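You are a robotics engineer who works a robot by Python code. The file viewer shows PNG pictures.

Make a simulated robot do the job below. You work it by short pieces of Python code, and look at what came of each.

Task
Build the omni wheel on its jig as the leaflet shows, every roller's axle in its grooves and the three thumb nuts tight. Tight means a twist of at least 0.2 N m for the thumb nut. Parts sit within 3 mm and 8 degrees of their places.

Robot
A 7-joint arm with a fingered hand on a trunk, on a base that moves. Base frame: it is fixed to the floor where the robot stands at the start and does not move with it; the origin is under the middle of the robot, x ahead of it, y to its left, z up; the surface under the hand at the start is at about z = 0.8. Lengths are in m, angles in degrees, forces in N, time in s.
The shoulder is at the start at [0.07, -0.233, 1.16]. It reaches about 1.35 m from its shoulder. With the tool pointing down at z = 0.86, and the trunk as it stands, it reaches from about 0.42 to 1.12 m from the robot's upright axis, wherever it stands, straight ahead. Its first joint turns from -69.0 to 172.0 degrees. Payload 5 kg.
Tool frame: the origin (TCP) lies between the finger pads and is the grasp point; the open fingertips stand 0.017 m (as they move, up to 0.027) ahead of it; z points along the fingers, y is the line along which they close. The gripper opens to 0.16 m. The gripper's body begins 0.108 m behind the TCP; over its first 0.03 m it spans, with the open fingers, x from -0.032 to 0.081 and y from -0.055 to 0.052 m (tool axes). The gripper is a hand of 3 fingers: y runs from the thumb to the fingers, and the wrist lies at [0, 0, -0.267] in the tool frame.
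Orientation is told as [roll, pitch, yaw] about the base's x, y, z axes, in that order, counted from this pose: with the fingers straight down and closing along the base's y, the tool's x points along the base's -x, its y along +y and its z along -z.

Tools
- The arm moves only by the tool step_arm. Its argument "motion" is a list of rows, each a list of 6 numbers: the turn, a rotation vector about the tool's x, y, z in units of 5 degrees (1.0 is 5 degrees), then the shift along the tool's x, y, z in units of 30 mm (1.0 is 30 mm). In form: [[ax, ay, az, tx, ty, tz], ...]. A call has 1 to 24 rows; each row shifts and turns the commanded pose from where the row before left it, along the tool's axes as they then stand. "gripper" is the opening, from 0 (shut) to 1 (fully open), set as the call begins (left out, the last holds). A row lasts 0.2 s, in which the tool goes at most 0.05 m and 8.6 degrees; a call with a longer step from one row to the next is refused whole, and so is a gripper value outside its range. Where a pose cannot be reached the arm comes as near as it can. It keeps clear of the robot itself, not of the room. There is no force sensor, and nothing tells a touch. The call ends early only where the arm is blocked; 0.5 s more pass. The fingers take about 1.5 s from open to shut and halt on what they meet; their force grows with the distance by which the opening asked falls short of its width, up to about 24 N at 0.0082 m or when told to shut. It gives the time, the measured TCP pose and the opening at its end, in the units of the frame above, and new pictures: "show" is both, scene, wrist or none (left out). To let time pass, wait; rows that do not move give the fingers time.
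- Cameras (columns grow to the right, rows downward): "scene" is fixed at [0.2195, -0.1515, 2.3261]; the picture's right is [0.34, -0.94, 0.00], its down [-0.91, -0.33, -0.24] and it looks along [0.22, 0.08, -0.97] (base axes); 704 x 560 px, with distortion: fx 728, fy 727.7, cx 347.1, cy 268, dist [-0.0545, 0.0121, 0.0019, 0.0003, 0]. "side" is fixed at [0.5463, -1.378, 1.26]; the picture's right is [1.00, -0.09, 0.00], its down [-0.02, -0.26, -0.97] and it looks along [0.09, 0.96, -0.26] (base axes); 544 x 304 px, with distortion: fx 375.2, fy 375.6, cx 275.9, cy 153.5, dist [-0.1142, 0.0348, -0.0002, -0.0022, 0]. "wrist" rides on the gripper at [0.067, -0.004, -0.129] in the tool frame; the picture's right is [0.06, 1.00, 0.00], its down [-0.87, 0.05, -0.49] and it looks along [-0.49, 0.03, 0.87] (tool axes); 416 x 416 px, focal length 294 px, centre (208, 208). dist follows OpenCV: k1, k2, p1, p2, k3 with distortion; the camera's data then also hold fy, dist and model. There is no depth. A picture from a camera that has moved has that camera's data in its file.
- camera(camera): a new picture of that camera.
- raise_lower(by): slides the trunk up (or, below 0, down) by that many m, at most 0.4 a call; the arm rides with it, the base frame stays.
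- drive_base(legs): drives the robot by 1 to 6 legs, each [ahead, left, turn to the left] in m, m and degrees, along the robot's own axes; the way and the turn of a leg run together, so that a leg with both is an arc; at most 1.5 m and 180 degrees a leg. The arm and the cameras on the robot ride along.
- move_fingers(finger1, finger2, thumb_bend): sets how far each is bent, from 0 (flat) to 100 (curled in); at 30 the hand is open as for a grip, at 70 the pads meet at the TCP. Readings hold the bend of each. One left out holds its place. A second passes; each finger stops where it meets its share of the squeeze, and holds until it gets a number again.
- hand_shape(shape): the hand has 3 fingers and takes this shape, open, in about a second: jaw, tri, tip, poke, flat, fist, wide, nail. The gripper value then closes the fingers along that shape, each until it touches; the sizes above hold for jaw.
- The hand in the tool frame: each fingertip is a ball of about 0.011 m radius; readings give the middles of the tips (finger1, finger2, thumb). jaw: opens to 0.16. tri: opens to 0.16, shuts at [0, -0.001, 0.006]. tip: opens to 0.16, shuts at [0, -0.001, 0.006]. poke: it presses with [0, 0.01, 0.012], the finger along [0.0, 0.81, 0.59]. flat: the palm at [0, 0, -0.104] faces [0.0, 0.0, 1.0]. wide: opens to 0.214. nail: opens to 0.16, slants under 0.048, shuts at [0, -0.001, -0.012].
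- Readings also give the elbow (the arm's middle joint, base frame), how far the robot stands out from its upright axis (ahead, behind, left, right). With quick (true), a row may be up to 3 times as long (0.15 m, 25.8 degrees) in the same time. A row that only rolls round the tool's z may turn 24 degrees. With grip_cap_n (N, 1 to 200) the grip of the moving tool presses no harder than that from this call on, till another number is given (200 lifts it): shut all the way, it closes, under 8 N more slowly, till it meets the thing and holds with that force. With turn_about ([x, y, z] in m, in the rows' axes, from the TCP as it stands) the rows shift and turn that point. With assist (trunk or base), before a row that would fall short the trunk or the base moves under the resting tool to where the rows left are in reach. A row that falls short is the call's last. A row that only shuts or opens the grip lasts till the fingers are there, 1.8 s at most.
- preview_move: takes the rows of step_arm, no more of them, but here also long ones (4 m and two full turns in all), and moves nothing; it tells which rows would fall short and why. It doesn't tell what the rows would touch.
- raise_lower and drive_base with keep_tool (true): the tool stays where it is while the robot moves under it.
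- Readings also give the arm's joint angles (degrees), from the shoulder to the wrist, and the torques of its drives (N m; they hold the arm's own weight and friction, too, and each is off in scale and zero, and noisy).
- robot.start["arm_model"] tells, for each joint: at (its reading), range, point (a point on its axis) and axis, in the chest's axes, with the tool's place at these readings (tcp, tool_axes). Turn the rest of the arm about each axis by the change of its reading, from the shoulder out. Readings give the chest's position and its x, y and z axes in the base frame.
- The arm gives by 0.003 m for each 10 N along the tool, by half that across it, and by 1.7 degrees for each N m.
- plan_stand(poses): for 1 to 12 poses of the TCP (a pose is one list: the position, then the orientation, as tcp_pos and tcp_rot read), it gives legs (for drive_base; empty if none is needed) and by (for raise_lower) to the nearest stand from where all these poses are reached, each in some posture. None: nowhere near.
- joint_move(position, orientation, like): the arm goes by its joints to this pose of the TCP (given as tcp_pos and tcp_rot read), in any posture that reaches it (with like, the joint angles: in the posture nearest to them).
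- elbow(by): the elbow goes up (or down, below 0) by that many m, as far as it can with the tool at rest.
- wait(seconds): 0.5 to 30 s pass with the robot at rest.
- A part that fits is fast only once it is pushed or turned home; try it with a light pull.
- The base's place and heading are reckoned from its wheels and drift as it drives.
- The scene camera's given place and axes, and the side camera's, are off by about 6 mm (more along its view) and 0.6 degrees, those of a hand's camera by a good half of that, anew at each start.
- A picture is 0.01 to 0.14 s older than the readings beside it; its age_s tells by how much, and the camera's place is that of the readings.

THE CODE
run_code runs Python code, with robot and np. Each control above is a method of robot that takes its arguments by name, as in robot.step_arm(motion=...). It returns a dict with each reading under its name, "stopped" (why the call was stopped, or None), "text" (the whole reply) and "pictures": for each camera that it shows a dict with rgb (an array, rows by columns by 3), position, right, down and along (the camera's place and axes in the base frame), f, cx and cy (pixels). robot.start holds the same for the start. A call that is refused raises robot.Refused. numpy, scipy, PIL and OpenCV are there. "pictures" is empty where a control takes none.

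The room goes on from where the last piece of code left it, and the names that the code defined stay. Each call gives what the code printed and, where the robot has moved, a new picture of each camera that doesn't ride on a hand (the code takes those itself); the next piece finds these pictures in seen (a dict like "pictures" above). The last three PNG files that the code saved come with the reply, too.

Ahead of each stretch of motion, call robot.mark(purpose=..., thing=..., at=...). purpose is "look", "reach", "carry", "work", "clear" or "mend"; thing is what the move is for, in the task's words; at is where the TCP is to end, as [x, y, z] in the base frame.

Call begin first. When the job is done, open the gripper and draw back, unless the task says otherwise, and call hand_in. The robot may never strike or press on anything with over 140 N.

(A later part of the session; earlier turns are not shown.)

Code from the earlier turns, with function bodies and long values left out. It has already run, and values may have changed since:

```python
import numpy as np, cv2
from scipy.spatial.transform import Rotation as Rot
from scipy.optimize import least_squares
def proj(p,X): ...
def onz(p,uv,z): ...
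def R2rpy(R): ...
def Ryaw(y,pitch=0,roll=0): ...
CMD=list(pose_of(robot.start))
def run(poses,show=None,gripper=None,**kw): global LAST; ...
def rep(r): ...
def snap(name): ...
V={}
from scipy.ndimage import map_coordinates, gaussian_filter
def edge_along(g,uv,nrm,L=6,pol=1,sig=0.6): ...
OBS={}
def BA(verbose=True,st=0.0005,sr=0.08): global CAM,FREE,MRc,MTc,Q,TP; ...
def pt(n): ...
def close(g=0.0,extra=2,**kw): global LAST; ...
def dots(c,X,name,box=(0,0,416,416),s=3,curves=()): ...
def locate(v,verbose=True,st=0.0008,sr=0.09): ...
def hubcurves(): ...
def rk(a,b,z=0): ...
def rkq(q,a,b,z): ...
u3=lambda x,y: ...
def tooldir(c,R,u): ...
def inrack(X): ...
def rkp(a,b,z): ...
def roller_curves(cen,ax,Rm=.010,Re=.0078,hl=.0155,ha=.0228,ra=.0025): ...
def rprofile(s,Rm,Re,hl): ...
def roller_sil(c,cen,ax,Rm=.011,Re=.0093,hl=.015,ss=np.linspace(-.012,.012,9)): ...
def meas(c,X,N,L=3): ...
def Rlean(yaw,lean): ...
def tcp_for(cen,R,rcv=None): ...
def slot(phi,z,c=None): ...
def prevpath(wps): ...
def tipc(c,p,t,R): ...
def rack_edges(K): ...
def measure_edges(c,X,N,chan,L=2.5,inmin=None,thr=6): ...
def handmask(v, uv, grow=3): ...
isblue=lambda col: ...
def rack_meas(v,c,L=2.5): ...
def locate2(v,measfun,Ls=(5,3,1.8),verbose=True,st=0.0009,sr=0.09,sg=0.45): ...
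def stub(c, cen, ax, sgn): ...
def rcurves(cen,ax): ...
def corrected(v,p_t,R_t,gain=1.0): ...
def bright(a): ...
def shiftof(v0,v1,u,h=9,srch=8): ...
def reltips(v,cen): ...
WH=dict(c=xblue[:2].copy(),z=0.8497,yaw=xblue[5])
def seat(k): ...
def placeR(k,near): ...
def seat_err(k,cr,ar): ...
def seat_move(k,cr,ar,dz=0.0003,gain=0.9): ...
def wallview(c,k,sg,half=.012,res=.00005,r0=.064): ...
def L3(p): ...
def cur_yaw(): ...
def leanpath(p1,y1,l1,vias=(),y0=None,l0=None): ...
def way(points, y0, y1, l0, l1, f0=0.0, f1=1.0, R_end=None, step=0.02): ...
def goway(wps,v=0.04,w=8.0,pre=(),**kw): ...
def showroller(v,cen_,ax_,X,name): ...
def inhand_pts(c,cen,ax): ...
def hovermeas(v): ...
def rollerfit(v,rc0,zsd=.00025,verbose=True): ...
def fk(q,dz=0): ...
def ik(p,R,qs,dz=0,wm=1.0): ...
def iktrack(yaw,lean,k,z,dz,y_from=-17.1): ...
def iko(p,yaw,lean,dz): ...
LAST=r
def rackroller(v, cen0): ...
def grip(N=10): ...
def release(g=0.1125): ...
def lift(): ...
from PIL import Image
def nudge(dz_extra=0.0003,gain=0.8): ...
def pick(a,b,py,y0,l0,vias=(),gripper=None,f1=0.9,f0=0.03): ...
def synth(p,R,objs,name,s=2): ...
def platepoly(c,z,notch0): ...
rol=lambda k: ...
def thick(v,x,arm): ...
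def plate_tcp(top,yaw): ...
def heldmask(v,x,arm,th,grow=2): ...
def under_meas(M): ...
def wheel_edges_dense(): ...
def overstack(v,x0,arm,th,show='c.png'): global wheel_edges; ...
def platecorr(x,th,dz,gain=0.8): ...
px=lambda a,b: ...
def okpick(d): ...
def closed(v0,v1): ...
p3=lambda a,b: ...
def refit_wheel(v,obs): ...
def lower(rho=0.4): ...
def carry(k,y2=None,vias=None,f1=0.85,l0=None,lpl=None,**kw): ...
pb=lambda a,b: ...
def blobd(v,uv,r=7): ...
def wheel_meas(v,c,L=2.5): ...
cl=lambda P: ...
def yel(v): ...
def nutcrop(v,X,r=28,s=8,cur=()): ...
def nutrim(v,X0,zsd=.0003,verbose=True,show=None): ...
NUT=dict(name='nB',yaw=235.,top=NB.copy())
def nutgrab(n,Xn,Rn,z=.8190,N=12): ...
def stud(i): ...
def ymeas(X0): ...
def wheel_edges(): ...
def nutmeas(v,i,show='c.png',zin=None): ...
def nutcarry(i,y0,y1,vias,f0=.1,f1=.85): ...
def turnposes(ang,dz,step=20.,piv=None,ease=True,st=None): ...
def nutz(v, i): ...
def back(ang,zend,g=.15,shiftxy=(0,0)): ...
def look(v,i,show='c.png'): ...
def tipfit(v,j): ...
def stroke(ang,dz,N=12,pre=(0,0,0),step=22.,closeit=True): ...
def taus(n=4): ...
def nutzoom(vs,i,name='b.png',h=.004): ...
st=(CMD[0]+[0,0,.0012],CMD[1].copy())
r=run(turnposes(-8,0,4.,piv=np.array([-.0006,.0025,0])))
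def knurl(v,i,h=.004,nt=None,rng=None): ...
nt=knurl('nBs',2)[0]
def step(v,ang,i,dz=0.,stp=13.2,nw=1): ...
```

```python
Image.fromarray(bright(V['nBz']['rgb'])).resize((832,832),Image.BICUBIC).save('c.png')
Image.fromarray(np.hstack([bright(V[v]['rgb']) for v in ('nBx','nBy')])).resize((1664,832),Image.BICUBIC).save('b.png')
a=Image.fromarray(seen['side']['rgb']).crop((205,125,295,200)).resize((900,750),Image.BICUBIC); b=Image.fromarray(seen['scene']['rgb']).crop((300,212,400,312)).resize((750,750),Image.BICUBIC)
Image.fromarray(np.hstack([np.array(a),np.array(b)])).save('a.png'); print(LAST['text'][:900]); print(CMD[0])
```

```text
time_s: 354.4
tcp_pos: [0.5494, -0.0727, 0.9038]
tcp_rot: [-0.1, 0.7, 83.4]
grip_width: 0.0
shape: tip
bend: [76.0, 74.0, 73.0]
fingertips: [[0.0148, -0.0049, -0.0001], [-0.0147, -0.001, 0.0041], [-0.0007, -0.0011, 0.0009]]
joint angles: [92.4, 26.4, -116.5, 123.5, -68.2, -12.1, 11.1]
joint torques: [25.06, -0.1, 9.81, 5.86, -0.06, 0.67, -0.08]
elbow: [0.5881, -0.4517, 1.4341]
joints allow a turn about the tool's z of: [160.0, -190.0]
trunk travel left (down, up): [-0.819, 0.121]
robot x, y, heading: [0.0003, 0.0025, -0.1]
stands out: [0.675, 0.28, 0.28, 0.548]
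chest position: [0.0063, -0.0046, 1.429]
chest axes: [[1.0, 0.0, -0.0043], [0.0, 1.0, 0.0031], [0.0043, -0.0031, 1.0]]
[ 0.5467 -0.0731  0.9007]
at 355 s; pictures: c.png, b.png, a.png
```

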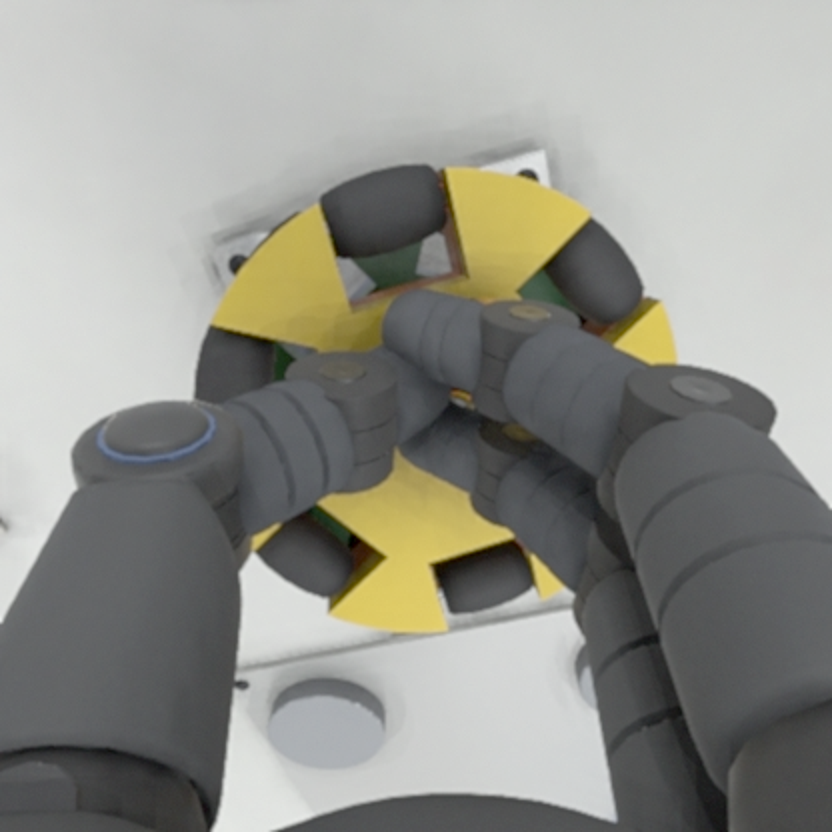

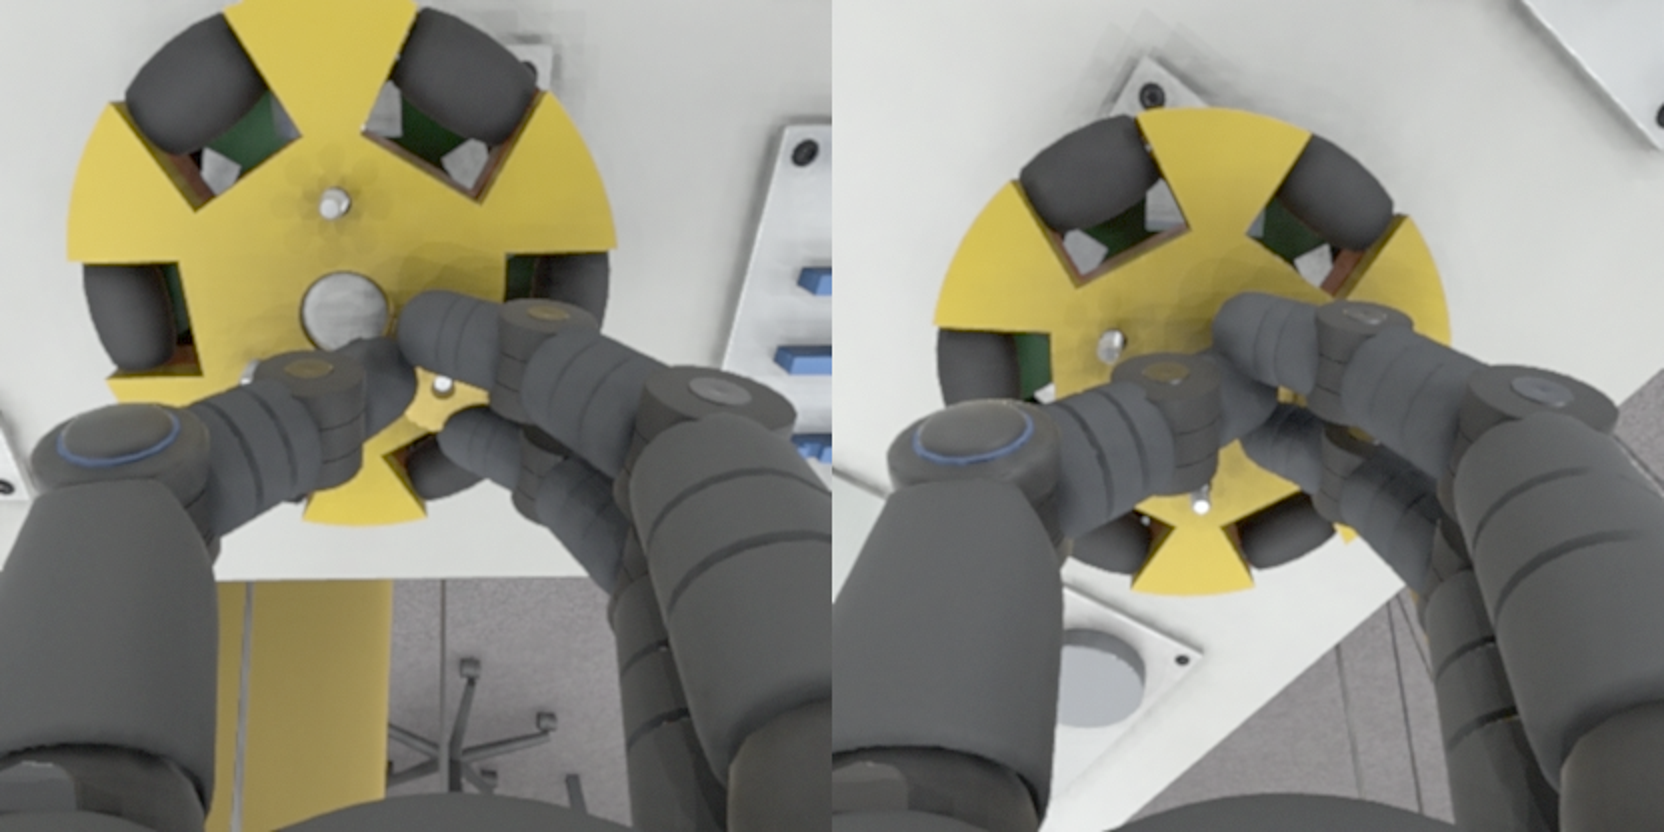

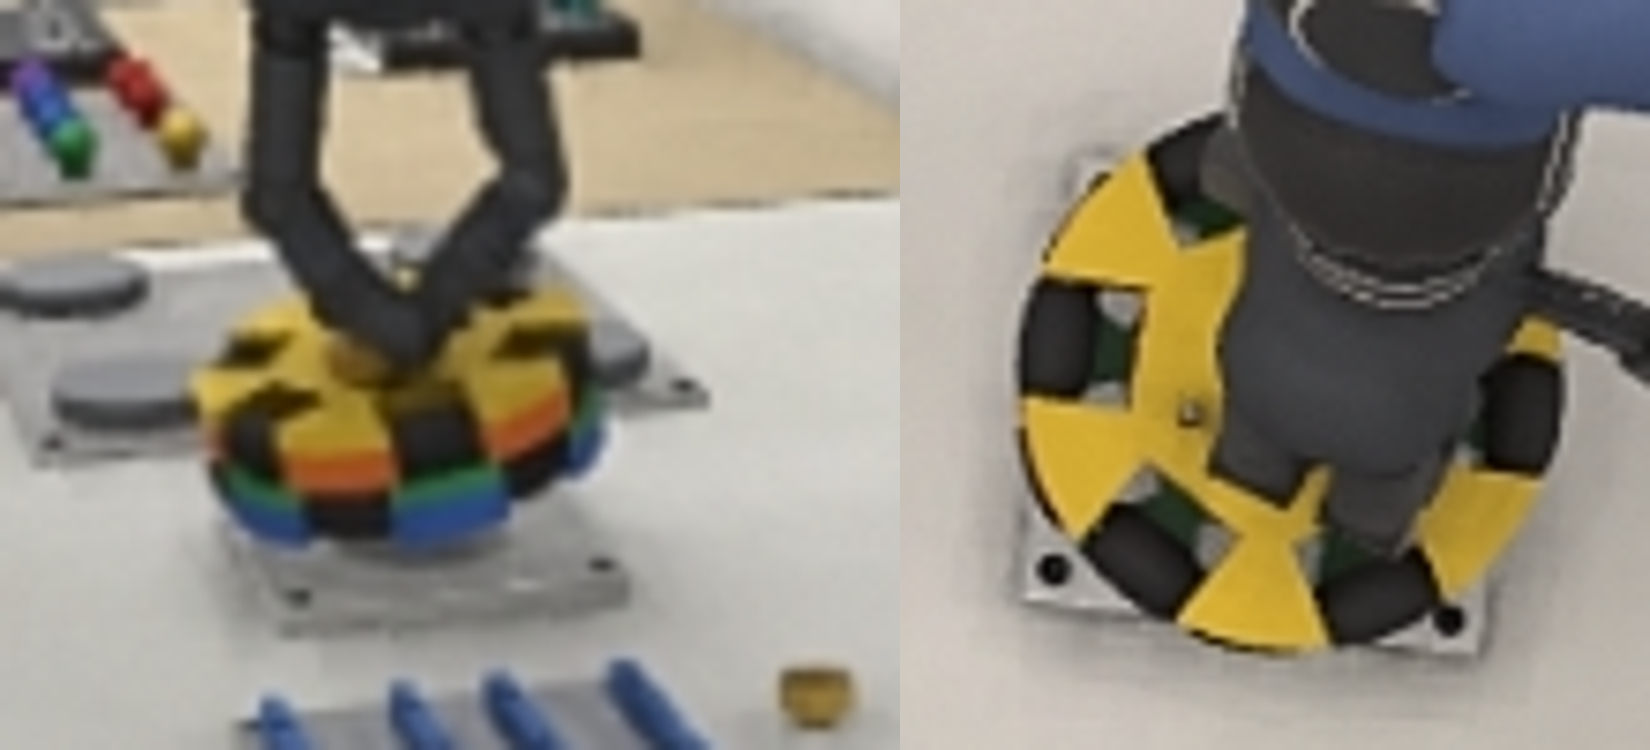

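```python
v='nBz'; locate(v,False); t,R=TP[v]
robot.mark(purpose='mend',thing='thumb nut',at=L3(CMD[0]+[0,0,.024]))
p0=CMD[0].copy(); Rr=CMD[1].copy()
r=run([(p0+[0,0,d],Rr) for d in (.0015,.003,.0045,.006,.0075,.009,.0105,.012,.014,.016,.018,.021,.024)]); rep(r)
v='nB1'; snap(v); locate(v); print(proj(CAM[v],[pt(n) for n in ('jFR','jNR','trS')]))
dots(dict(CAM[v],rgb=bright(V[v]['rgb'])),wheel_edges()[0],'c.png',(60,20,380,340),3)
```

```text
t 358.8 tcp [0.549, -0.0717, 0.9252] [-0.4, 0.2, 83.4] err mm [2.3 1.4 0.5] w 0.0 bend [72.0, 72.0, 70.0]
  tips [[0.0153, 0.005, 0.0053], [-0.0146, 0.0049, 0.0048], [0.0002, -0.0051, 0.0041]]
  q [94.4, 26.7, -116.2, 125.1, -68.2, -10.8, 12.2] tau [31.26, -0.34, 12.03, 4.81, 0.04, 0.07, 0.1]
nB1 n 0 maxres 0.0 tcp [ 0.5483 -0.0712  0.9263] [-0.36  0.17 83.41] vs cmd [1.57 1.9  1.61]
[[124.7335 122.1282]
 [257.9606  82.5008]
 [345.1784 281.653 ]]
at 359 s; pictures: scene, side, c.png
```

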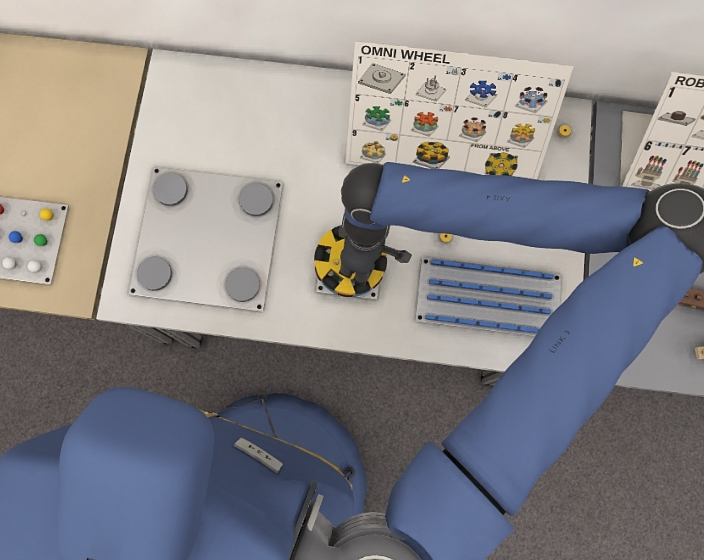

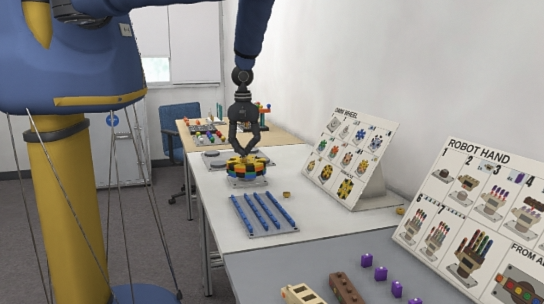

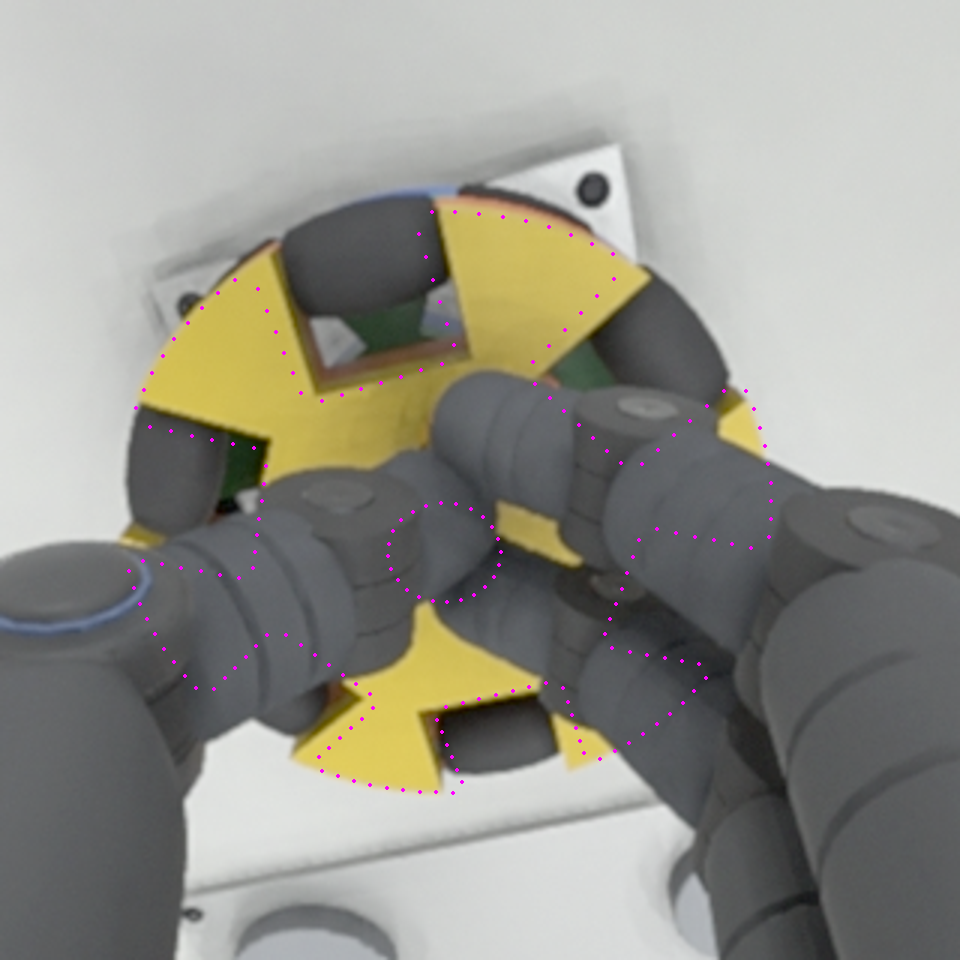

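```python
def fitwheel(v,x0=None,show='c.png',nuts=(),obs=('jFR','jFL','jNL','jNR','trS')):
    c=CAM[v]; x=np.r_[WH['c'],WH['z'],0,0,WH['yaw']] if x0 is None else np.array(x0,float); old=dict(WH)
    WH.update(c=np.zeros(2),z=0.,yaw=0.); P_,N=wheel_edges(); WH.update(old)
    T=lambda x:Rot.from_euler('zxy',[x[5],x[3],x[4]],degrees=True).as_matrix(); a=V[v]['rgb'].astype(float); ch=(a[:,:,0]+a[:,:,1])/2-a[:,:,2]
    for L in (6,4,2.5,1.6):
        X=P_@T(x).T+x[:3]; e,n,ok=measure_edges(c,X,N@T(x).T,ch,L,lambda col:((col[:,0]+col[:,1])/2-col[:,2]>45)&(col[:,0]>80)&(col[:,1]>.75*col[:,0]))
        ok&=~handmask2(v,e)
        for Xn in nuts: ok&=np.linalg.norm(e-proj(c,Xn)[0],axis=1)>36
        s=least_squares(lambda x:np.r_[((proj(c,P_@T(x).T+x[:3])-e)*n).sum(1)[ok]/.4,x[3:5]/5],x,x_scale=[.001]*3+[1]*3,loss='cauchy',f_scale=max(1,L/1.6)); x=s.x
    print(v,'wheel',x,'n',ok.sum(),'med px',(np.median(np.abs(s.fun))*.4).round(2))
    if show: dots(dict(c,rgb=bright(c['rgb'])),(P_@T(x).T+x[:3])[ok],show,(40,20,400,340),3)
    return x
def handmask2(v,uv):
    # colourless pixels just outside a rim are table or roller as well, so only the hand's fixed part is masked by colour and place
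    return handmask(v,uv,2)&(uv[:,1]>135)
v='nB1'
OBS[(v,'jNR')]=(blobd(v,(593/3+59.5,188/3+19.5),8),.5); OBS[(v,'jFR')]=(np.array((191/3+59.5,305/3+19.5)),.8); locate(v)
xw=fitwheel(v,np.r_[WH['c'],WH['z'],0,0,WH['yaw']-4])
a=Image.fromarray(seen['side']['rgb']).crop((205,125,295,200)).resize((900,750),Image.BICUBIC); b=Image.fromarray(seen['scene']['rgb']).crop((300,212,400,312)).resize((750,750),Image.BICUBIC)
Image.fromarray(np.hstack([np.array(a),np.array(b)])).save('a.png')
```

```text
nB1 n 2 maxres 1.3 tcp [ 0.5476 -0.0712  0.9262] [-0.35  0.17 83.44] vs cmd [0.89 1.87 1.5 ]
nB1 wheel [ 0.553  -0.043   0.8837 -0.248   0.0086 40.1931] n 56 med px 0.22
at 359 s; pictures: c.png, a.png
```

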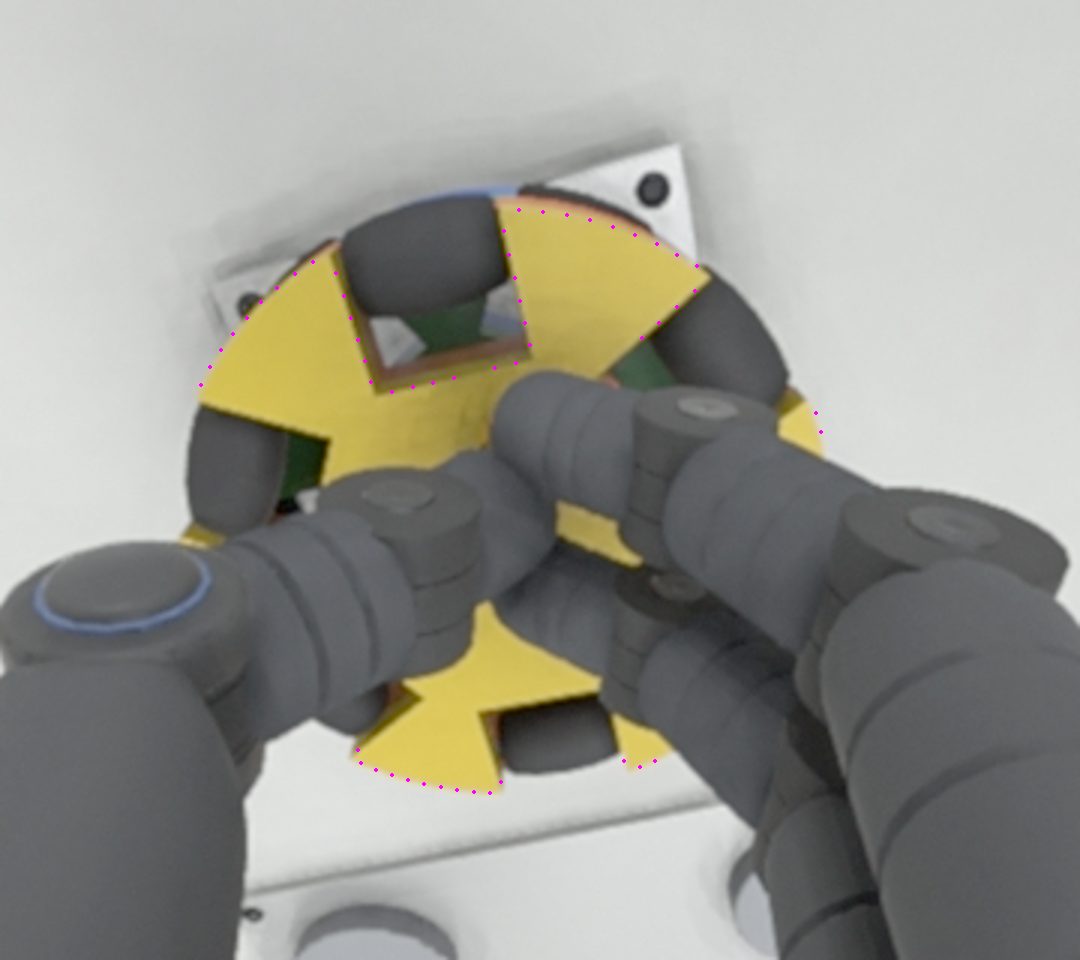

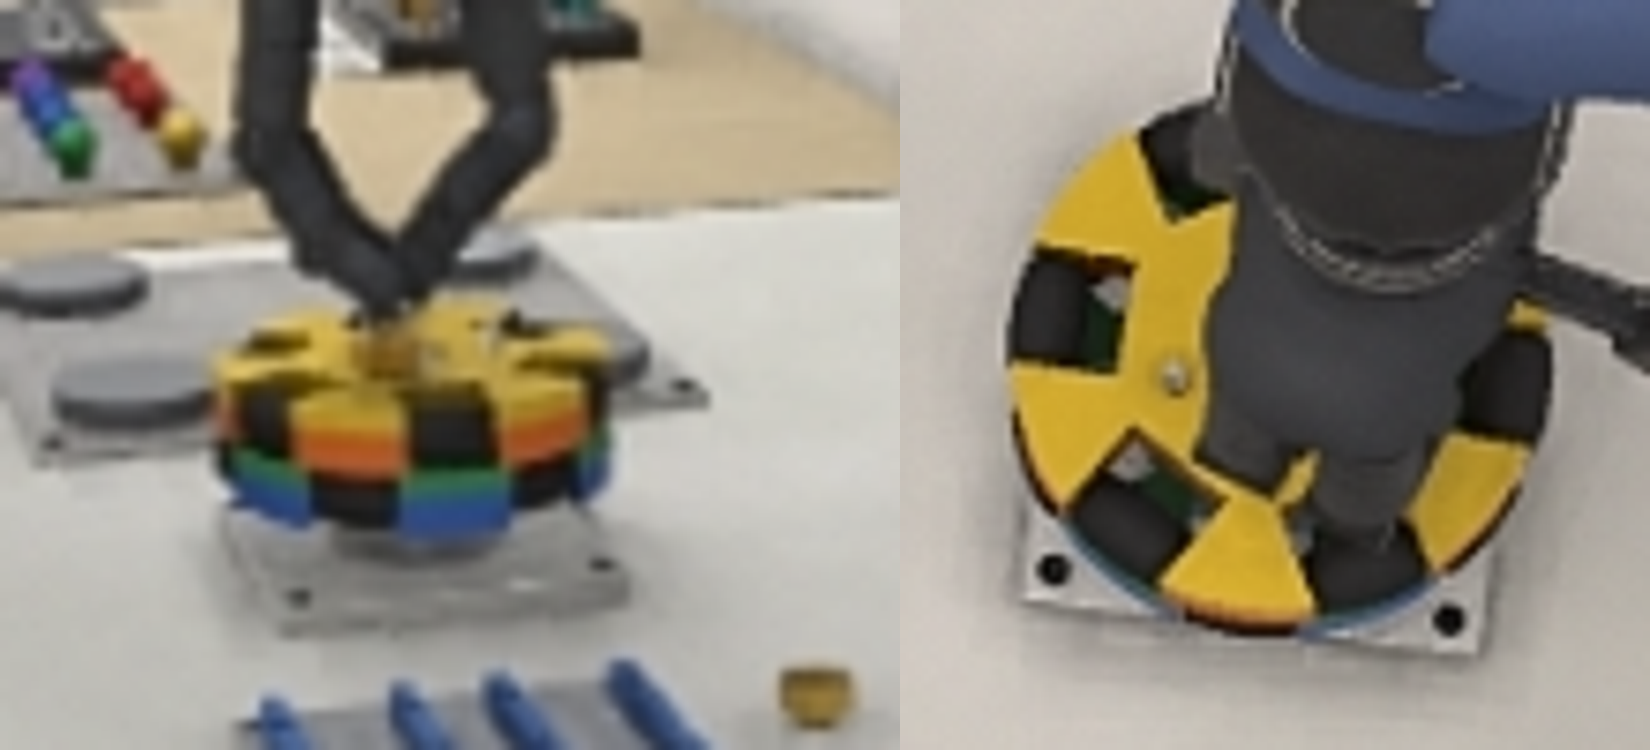

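```python
import inspect
snap('z0')
Image.fromarray(bright(V['z0']['rgb'])).resize((1040,1040),Image.BICUBIC).save('a.png')
sc=robot.camera(camera='scene')['pictures']['scene']; sd=robot.camera(camera='side')['pictures']['side']
Image.fromarray(sc['rgb']).resize((1408,1120),Image.BICUBIC).save('b.png')
Image.fromarray(sd['rgb']).resize((1632,912),Image.BICUBIC).save('c.png')
```

```text
at 362 s; pictures: a.png, b.png, c.png
```

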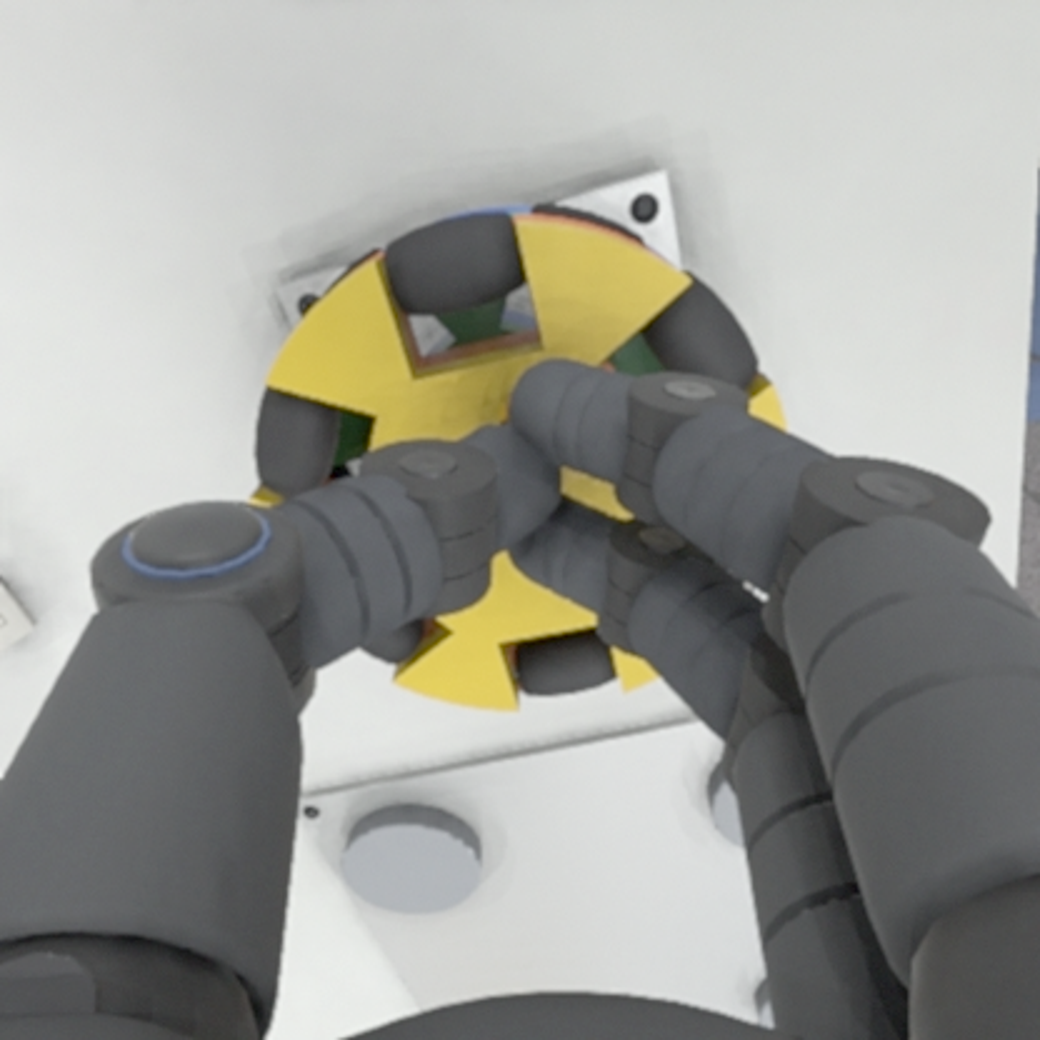

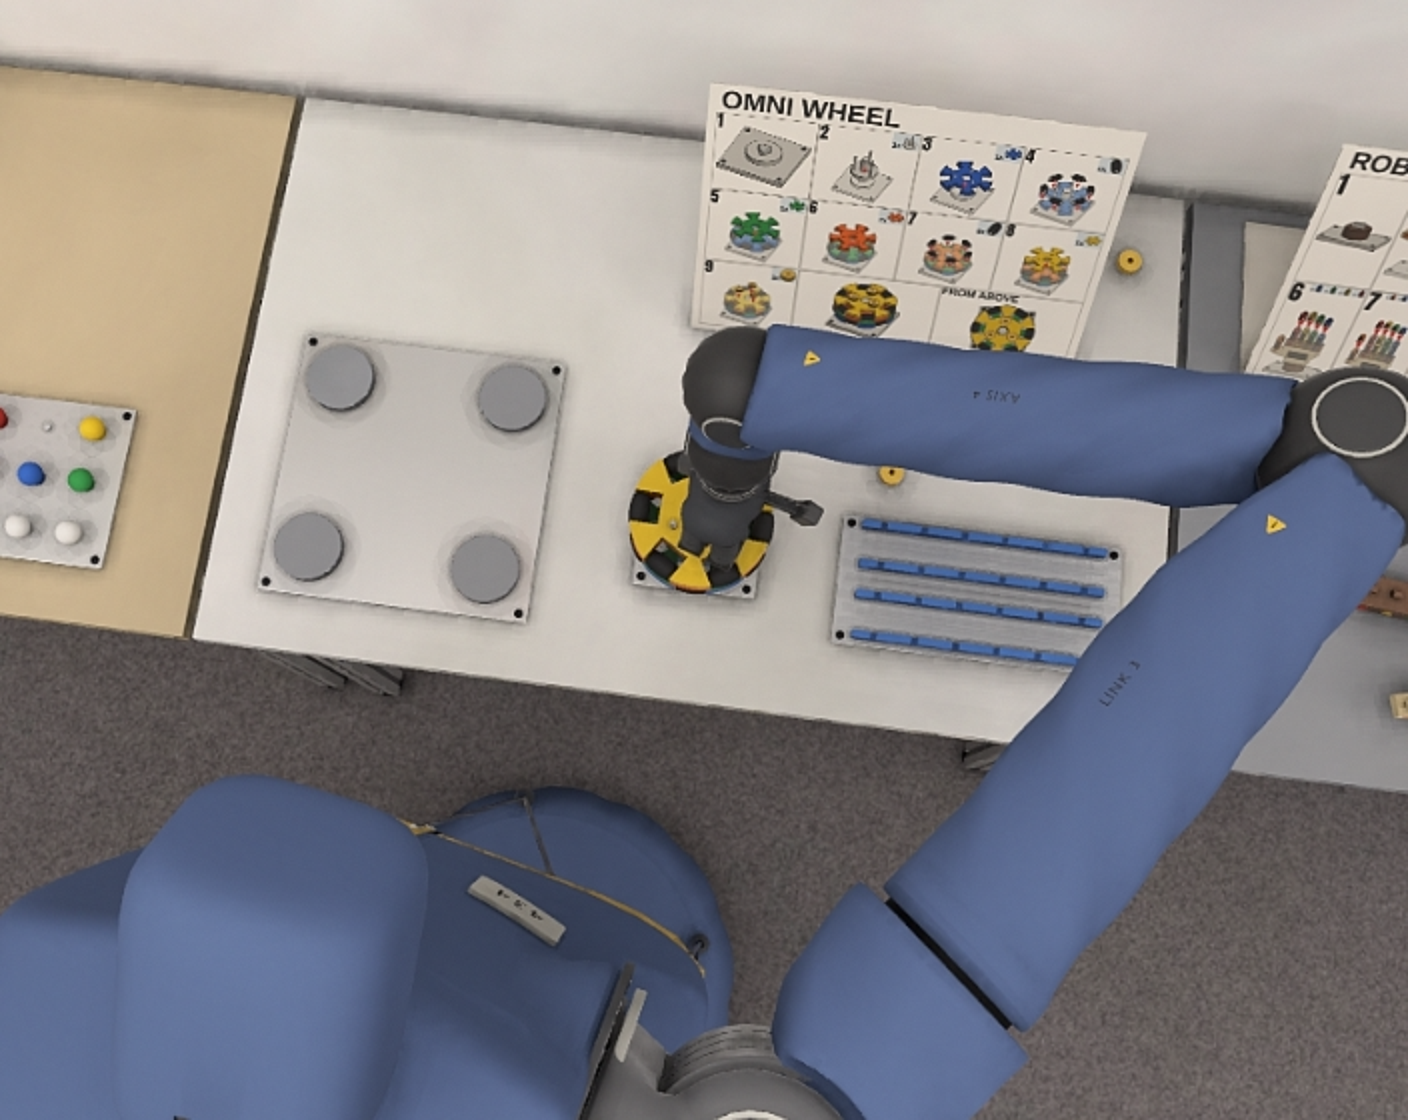

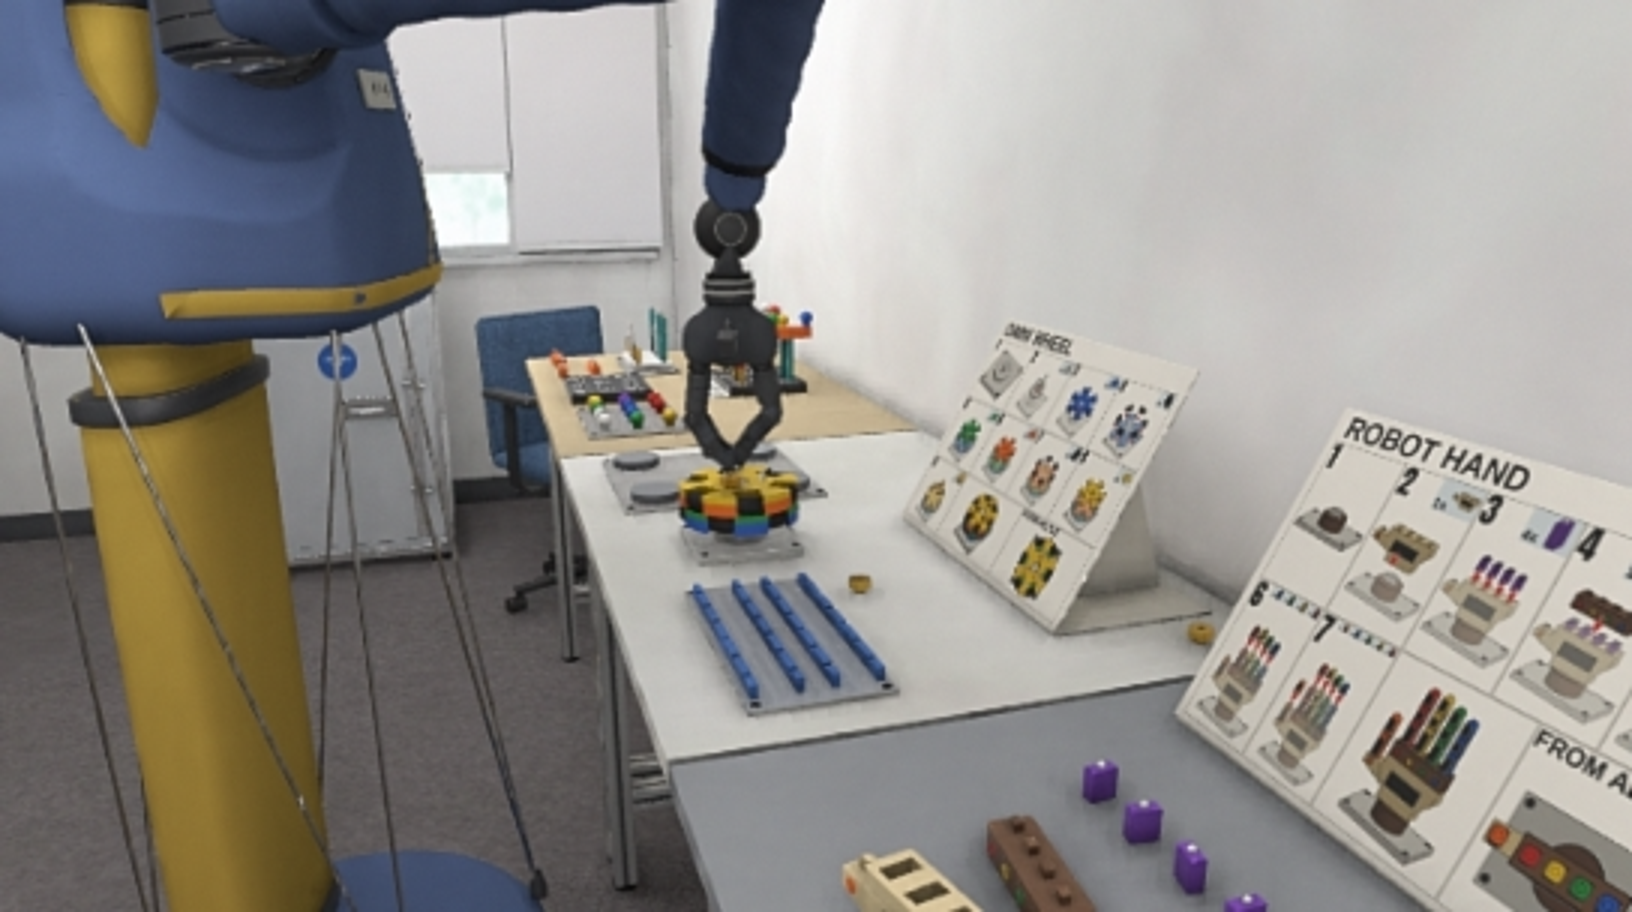

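```python
locate('z0',False); x=fitwheel('z0',np.r_[0.553,-0.043,.883,0,0,40.2],show=None)
WH['yaw']=40.2; HY=10.2
R2=Ryaw(NUT['yaw']); pn=np.r_[stud(2)[:2],.9115]-R2@np.array([-.0005,.0028,0])
q,Rq=corrected('z0',pn,R2,0.8); q[2]=.9110
print(pn,q,CMD[0])
robot.mark(purpose='reach',thing='thumb nut',at=L3([q[0],q[1],.903]))
p0=CMD[0].copy()
r=run([(p0+(q-p0)*np.array([.5,.5,.1]),Rq),(p0+(q-p0)*np.array([1,1,.35]),Rq),(p0+(q-p0)*np.array([1,1,.75]),Rq),(q,Rq)],gripper=.2); rep(r)
snap('z1'); locate('z1',False); x=fitwheel('z1',np.r_[0.553,-0.043,.883,0,0,40.2],show='a.png',nuts=[stud(2)])
e=look('z1',2)
```

```text
z0 wheel [ 0.5537 -0.043   0.8838 -0.159   0.1529 40.1404] n 59 med px 0.22
[ 0.5459 -0.0712  0.9115] [ 0.5446 -0.0727  0.911 ] [ 0.5467 -0.0731  0.9247]
t 363.5 tcp [0.5445, -0.0702, 0.9131] [0.2, 0.4, 83.3] err mm [-0.1  2.5  2.1] w 0.0315 bend [62.0, 62.0, 62.0]
  tips [[0.0147, 0.0266, 0.0065], [-0.0144, 0.0259, 0.0069], [0.0, -0.0283, 0.0048]]
  q [93.3, 26.4, -116.6, 124.3, -67.8, -11.4, 11.6] tau [31.5, 0.32, 11.36, 5.79, -0.03, -0.09, 0.07]
z1 wheel [ 0.5525 -0.0429  0.8837 -0.241  -0.1596 40.1416] n 90 med px 0.2
z1 edges 82 med px 0.2 tcp [ 0.5452 -0.0701  0.9123] vs cmd [0.62 2.63 1.27] sd [0.09 0.16 0.24] rot [-0.34 -0.05 -0.2 ]
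  nut top over the tip by the hole [6.82] side res px 0.58
  nut top in tool [ 0.48  1.99 11.76]
at 363 s; pictures: scene, side, a.png, c.png
```

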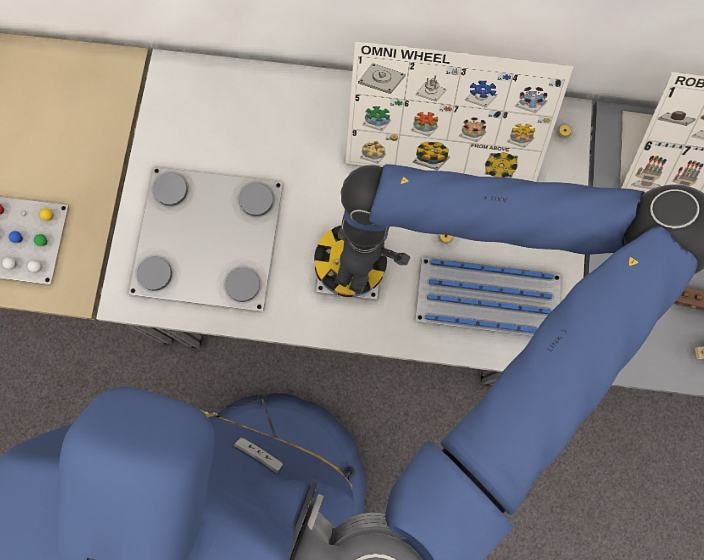

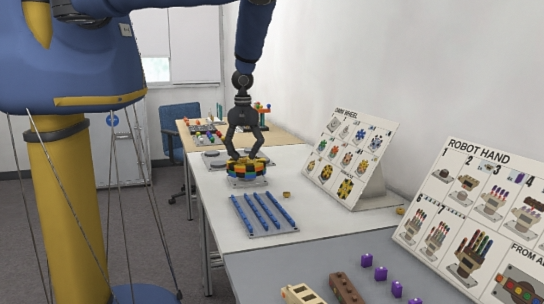

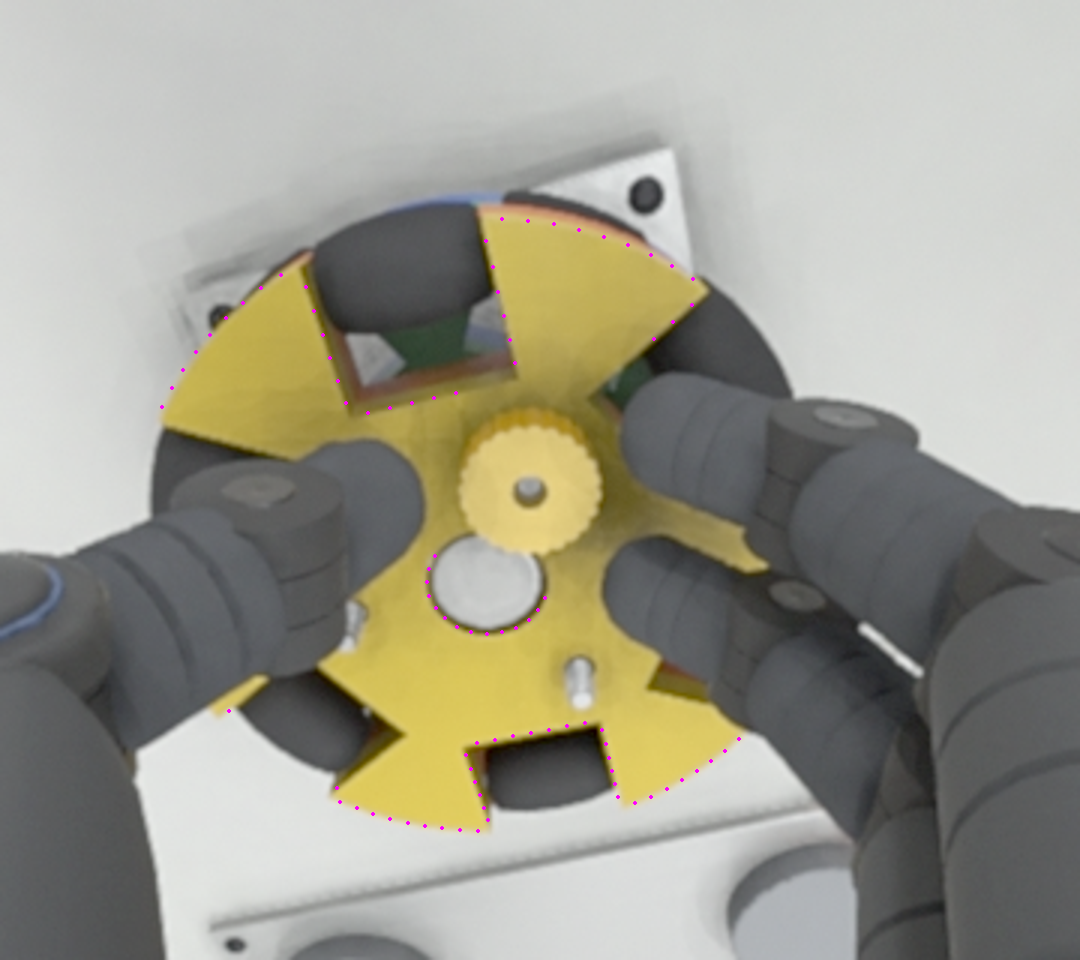

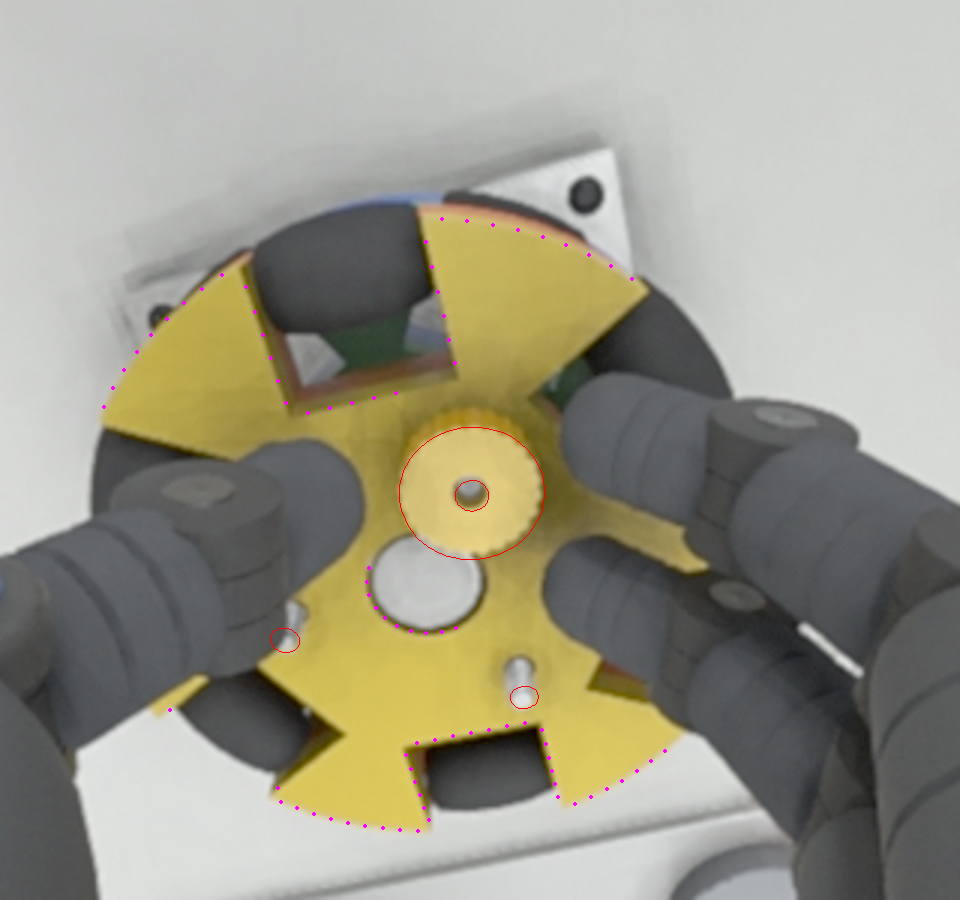

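```python
def tipinfo(r=None):
    r=r or LAST; return (np.array(r['fingertips'])*1000).round(1).tolist()
p0=CMD[0].copy(); q=p0+[.0003,-.0003,0]; q[2]=.9012
r=run([(p0+(q-p0)*f,CMD[1].copy()) for f in (.45,.8,1)],gripper=.18); rep(r)
e=look('z2',2,show='a.png')
if abs(e[0])<1.6 and abs(e[1]-2.8)<1.5:
    robot.mark(purpose='work',thing='thumb nut',at=L3(CMD[0]))
    r=close(.055,extra=2,grip_cap_n=16); rep(r); e=look('z3',2); print(knurl('z3',2,nt=24))
```

```text
t 364.3 tcp [0.5453, -0.0714, 0.9028] [0.1, 0.4, 83.3] err mm [0.4 1.6 1.6] w 0.0286 bend [63.0, 63.0, 63.0]
  tips [[0.0148, 0.0251, 0.0059], [-0.0142, 0.0258, 0.006], [0.0009, -0.0263, 0.0049]]
  q [92.4, 26.4, -116.9, 123.8, -67.5, -12.2, 11.1] tau [29.57, -0.12, 11.41, 4.71, 0.03, 0.18, -0.03]
z2 edges 85 med px 0.34 tcp [ 0.5452 -0.07    0.9019] vs cmd [0.32 3.   0.74] sd [0.13 0.17 0.25] rot [-0.32 -0.07 -0.16]
  nut top over the tip by the hole [6.77] side res px 0.82
  nut top in tool [0.62 2.01 1.47]
t 366.6 tcp [0.546, -0.0712, 0.9018] [0.0, 0.5, 83.2] err mm [1.1 1.8 0.6] w 0.011 bend [69.0, 69.0, 67.0]
  tips [[0.0152, 0.0124, 0.0051], [-0.0148, 0.014, 0.0054], [0.0, -0.0163, 0.0041]]
  q [92.4, 26.4, -116.9, 123.7, -67.5, -12.2, 11.0] tau [28.42, -0.67, 11.09, 5.68, 0.21, 0.58, -0.14]
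z3 edges 63 med px 0.43 tcp [ 0.5472 -0.071   0.9021] vs cmd [2.32 2.03 0.91] sd [0.18 0.15 0.25] rot [-0.38 -0.05 -0.37]
  nut top over the tip by the hole [6.95] side res px 2.3
  nut top in tool [-0.1   4.11  1.47]
(5.11, 7.06, 117)
at 367 s; pictures: scene, side, a.png, c.png
```

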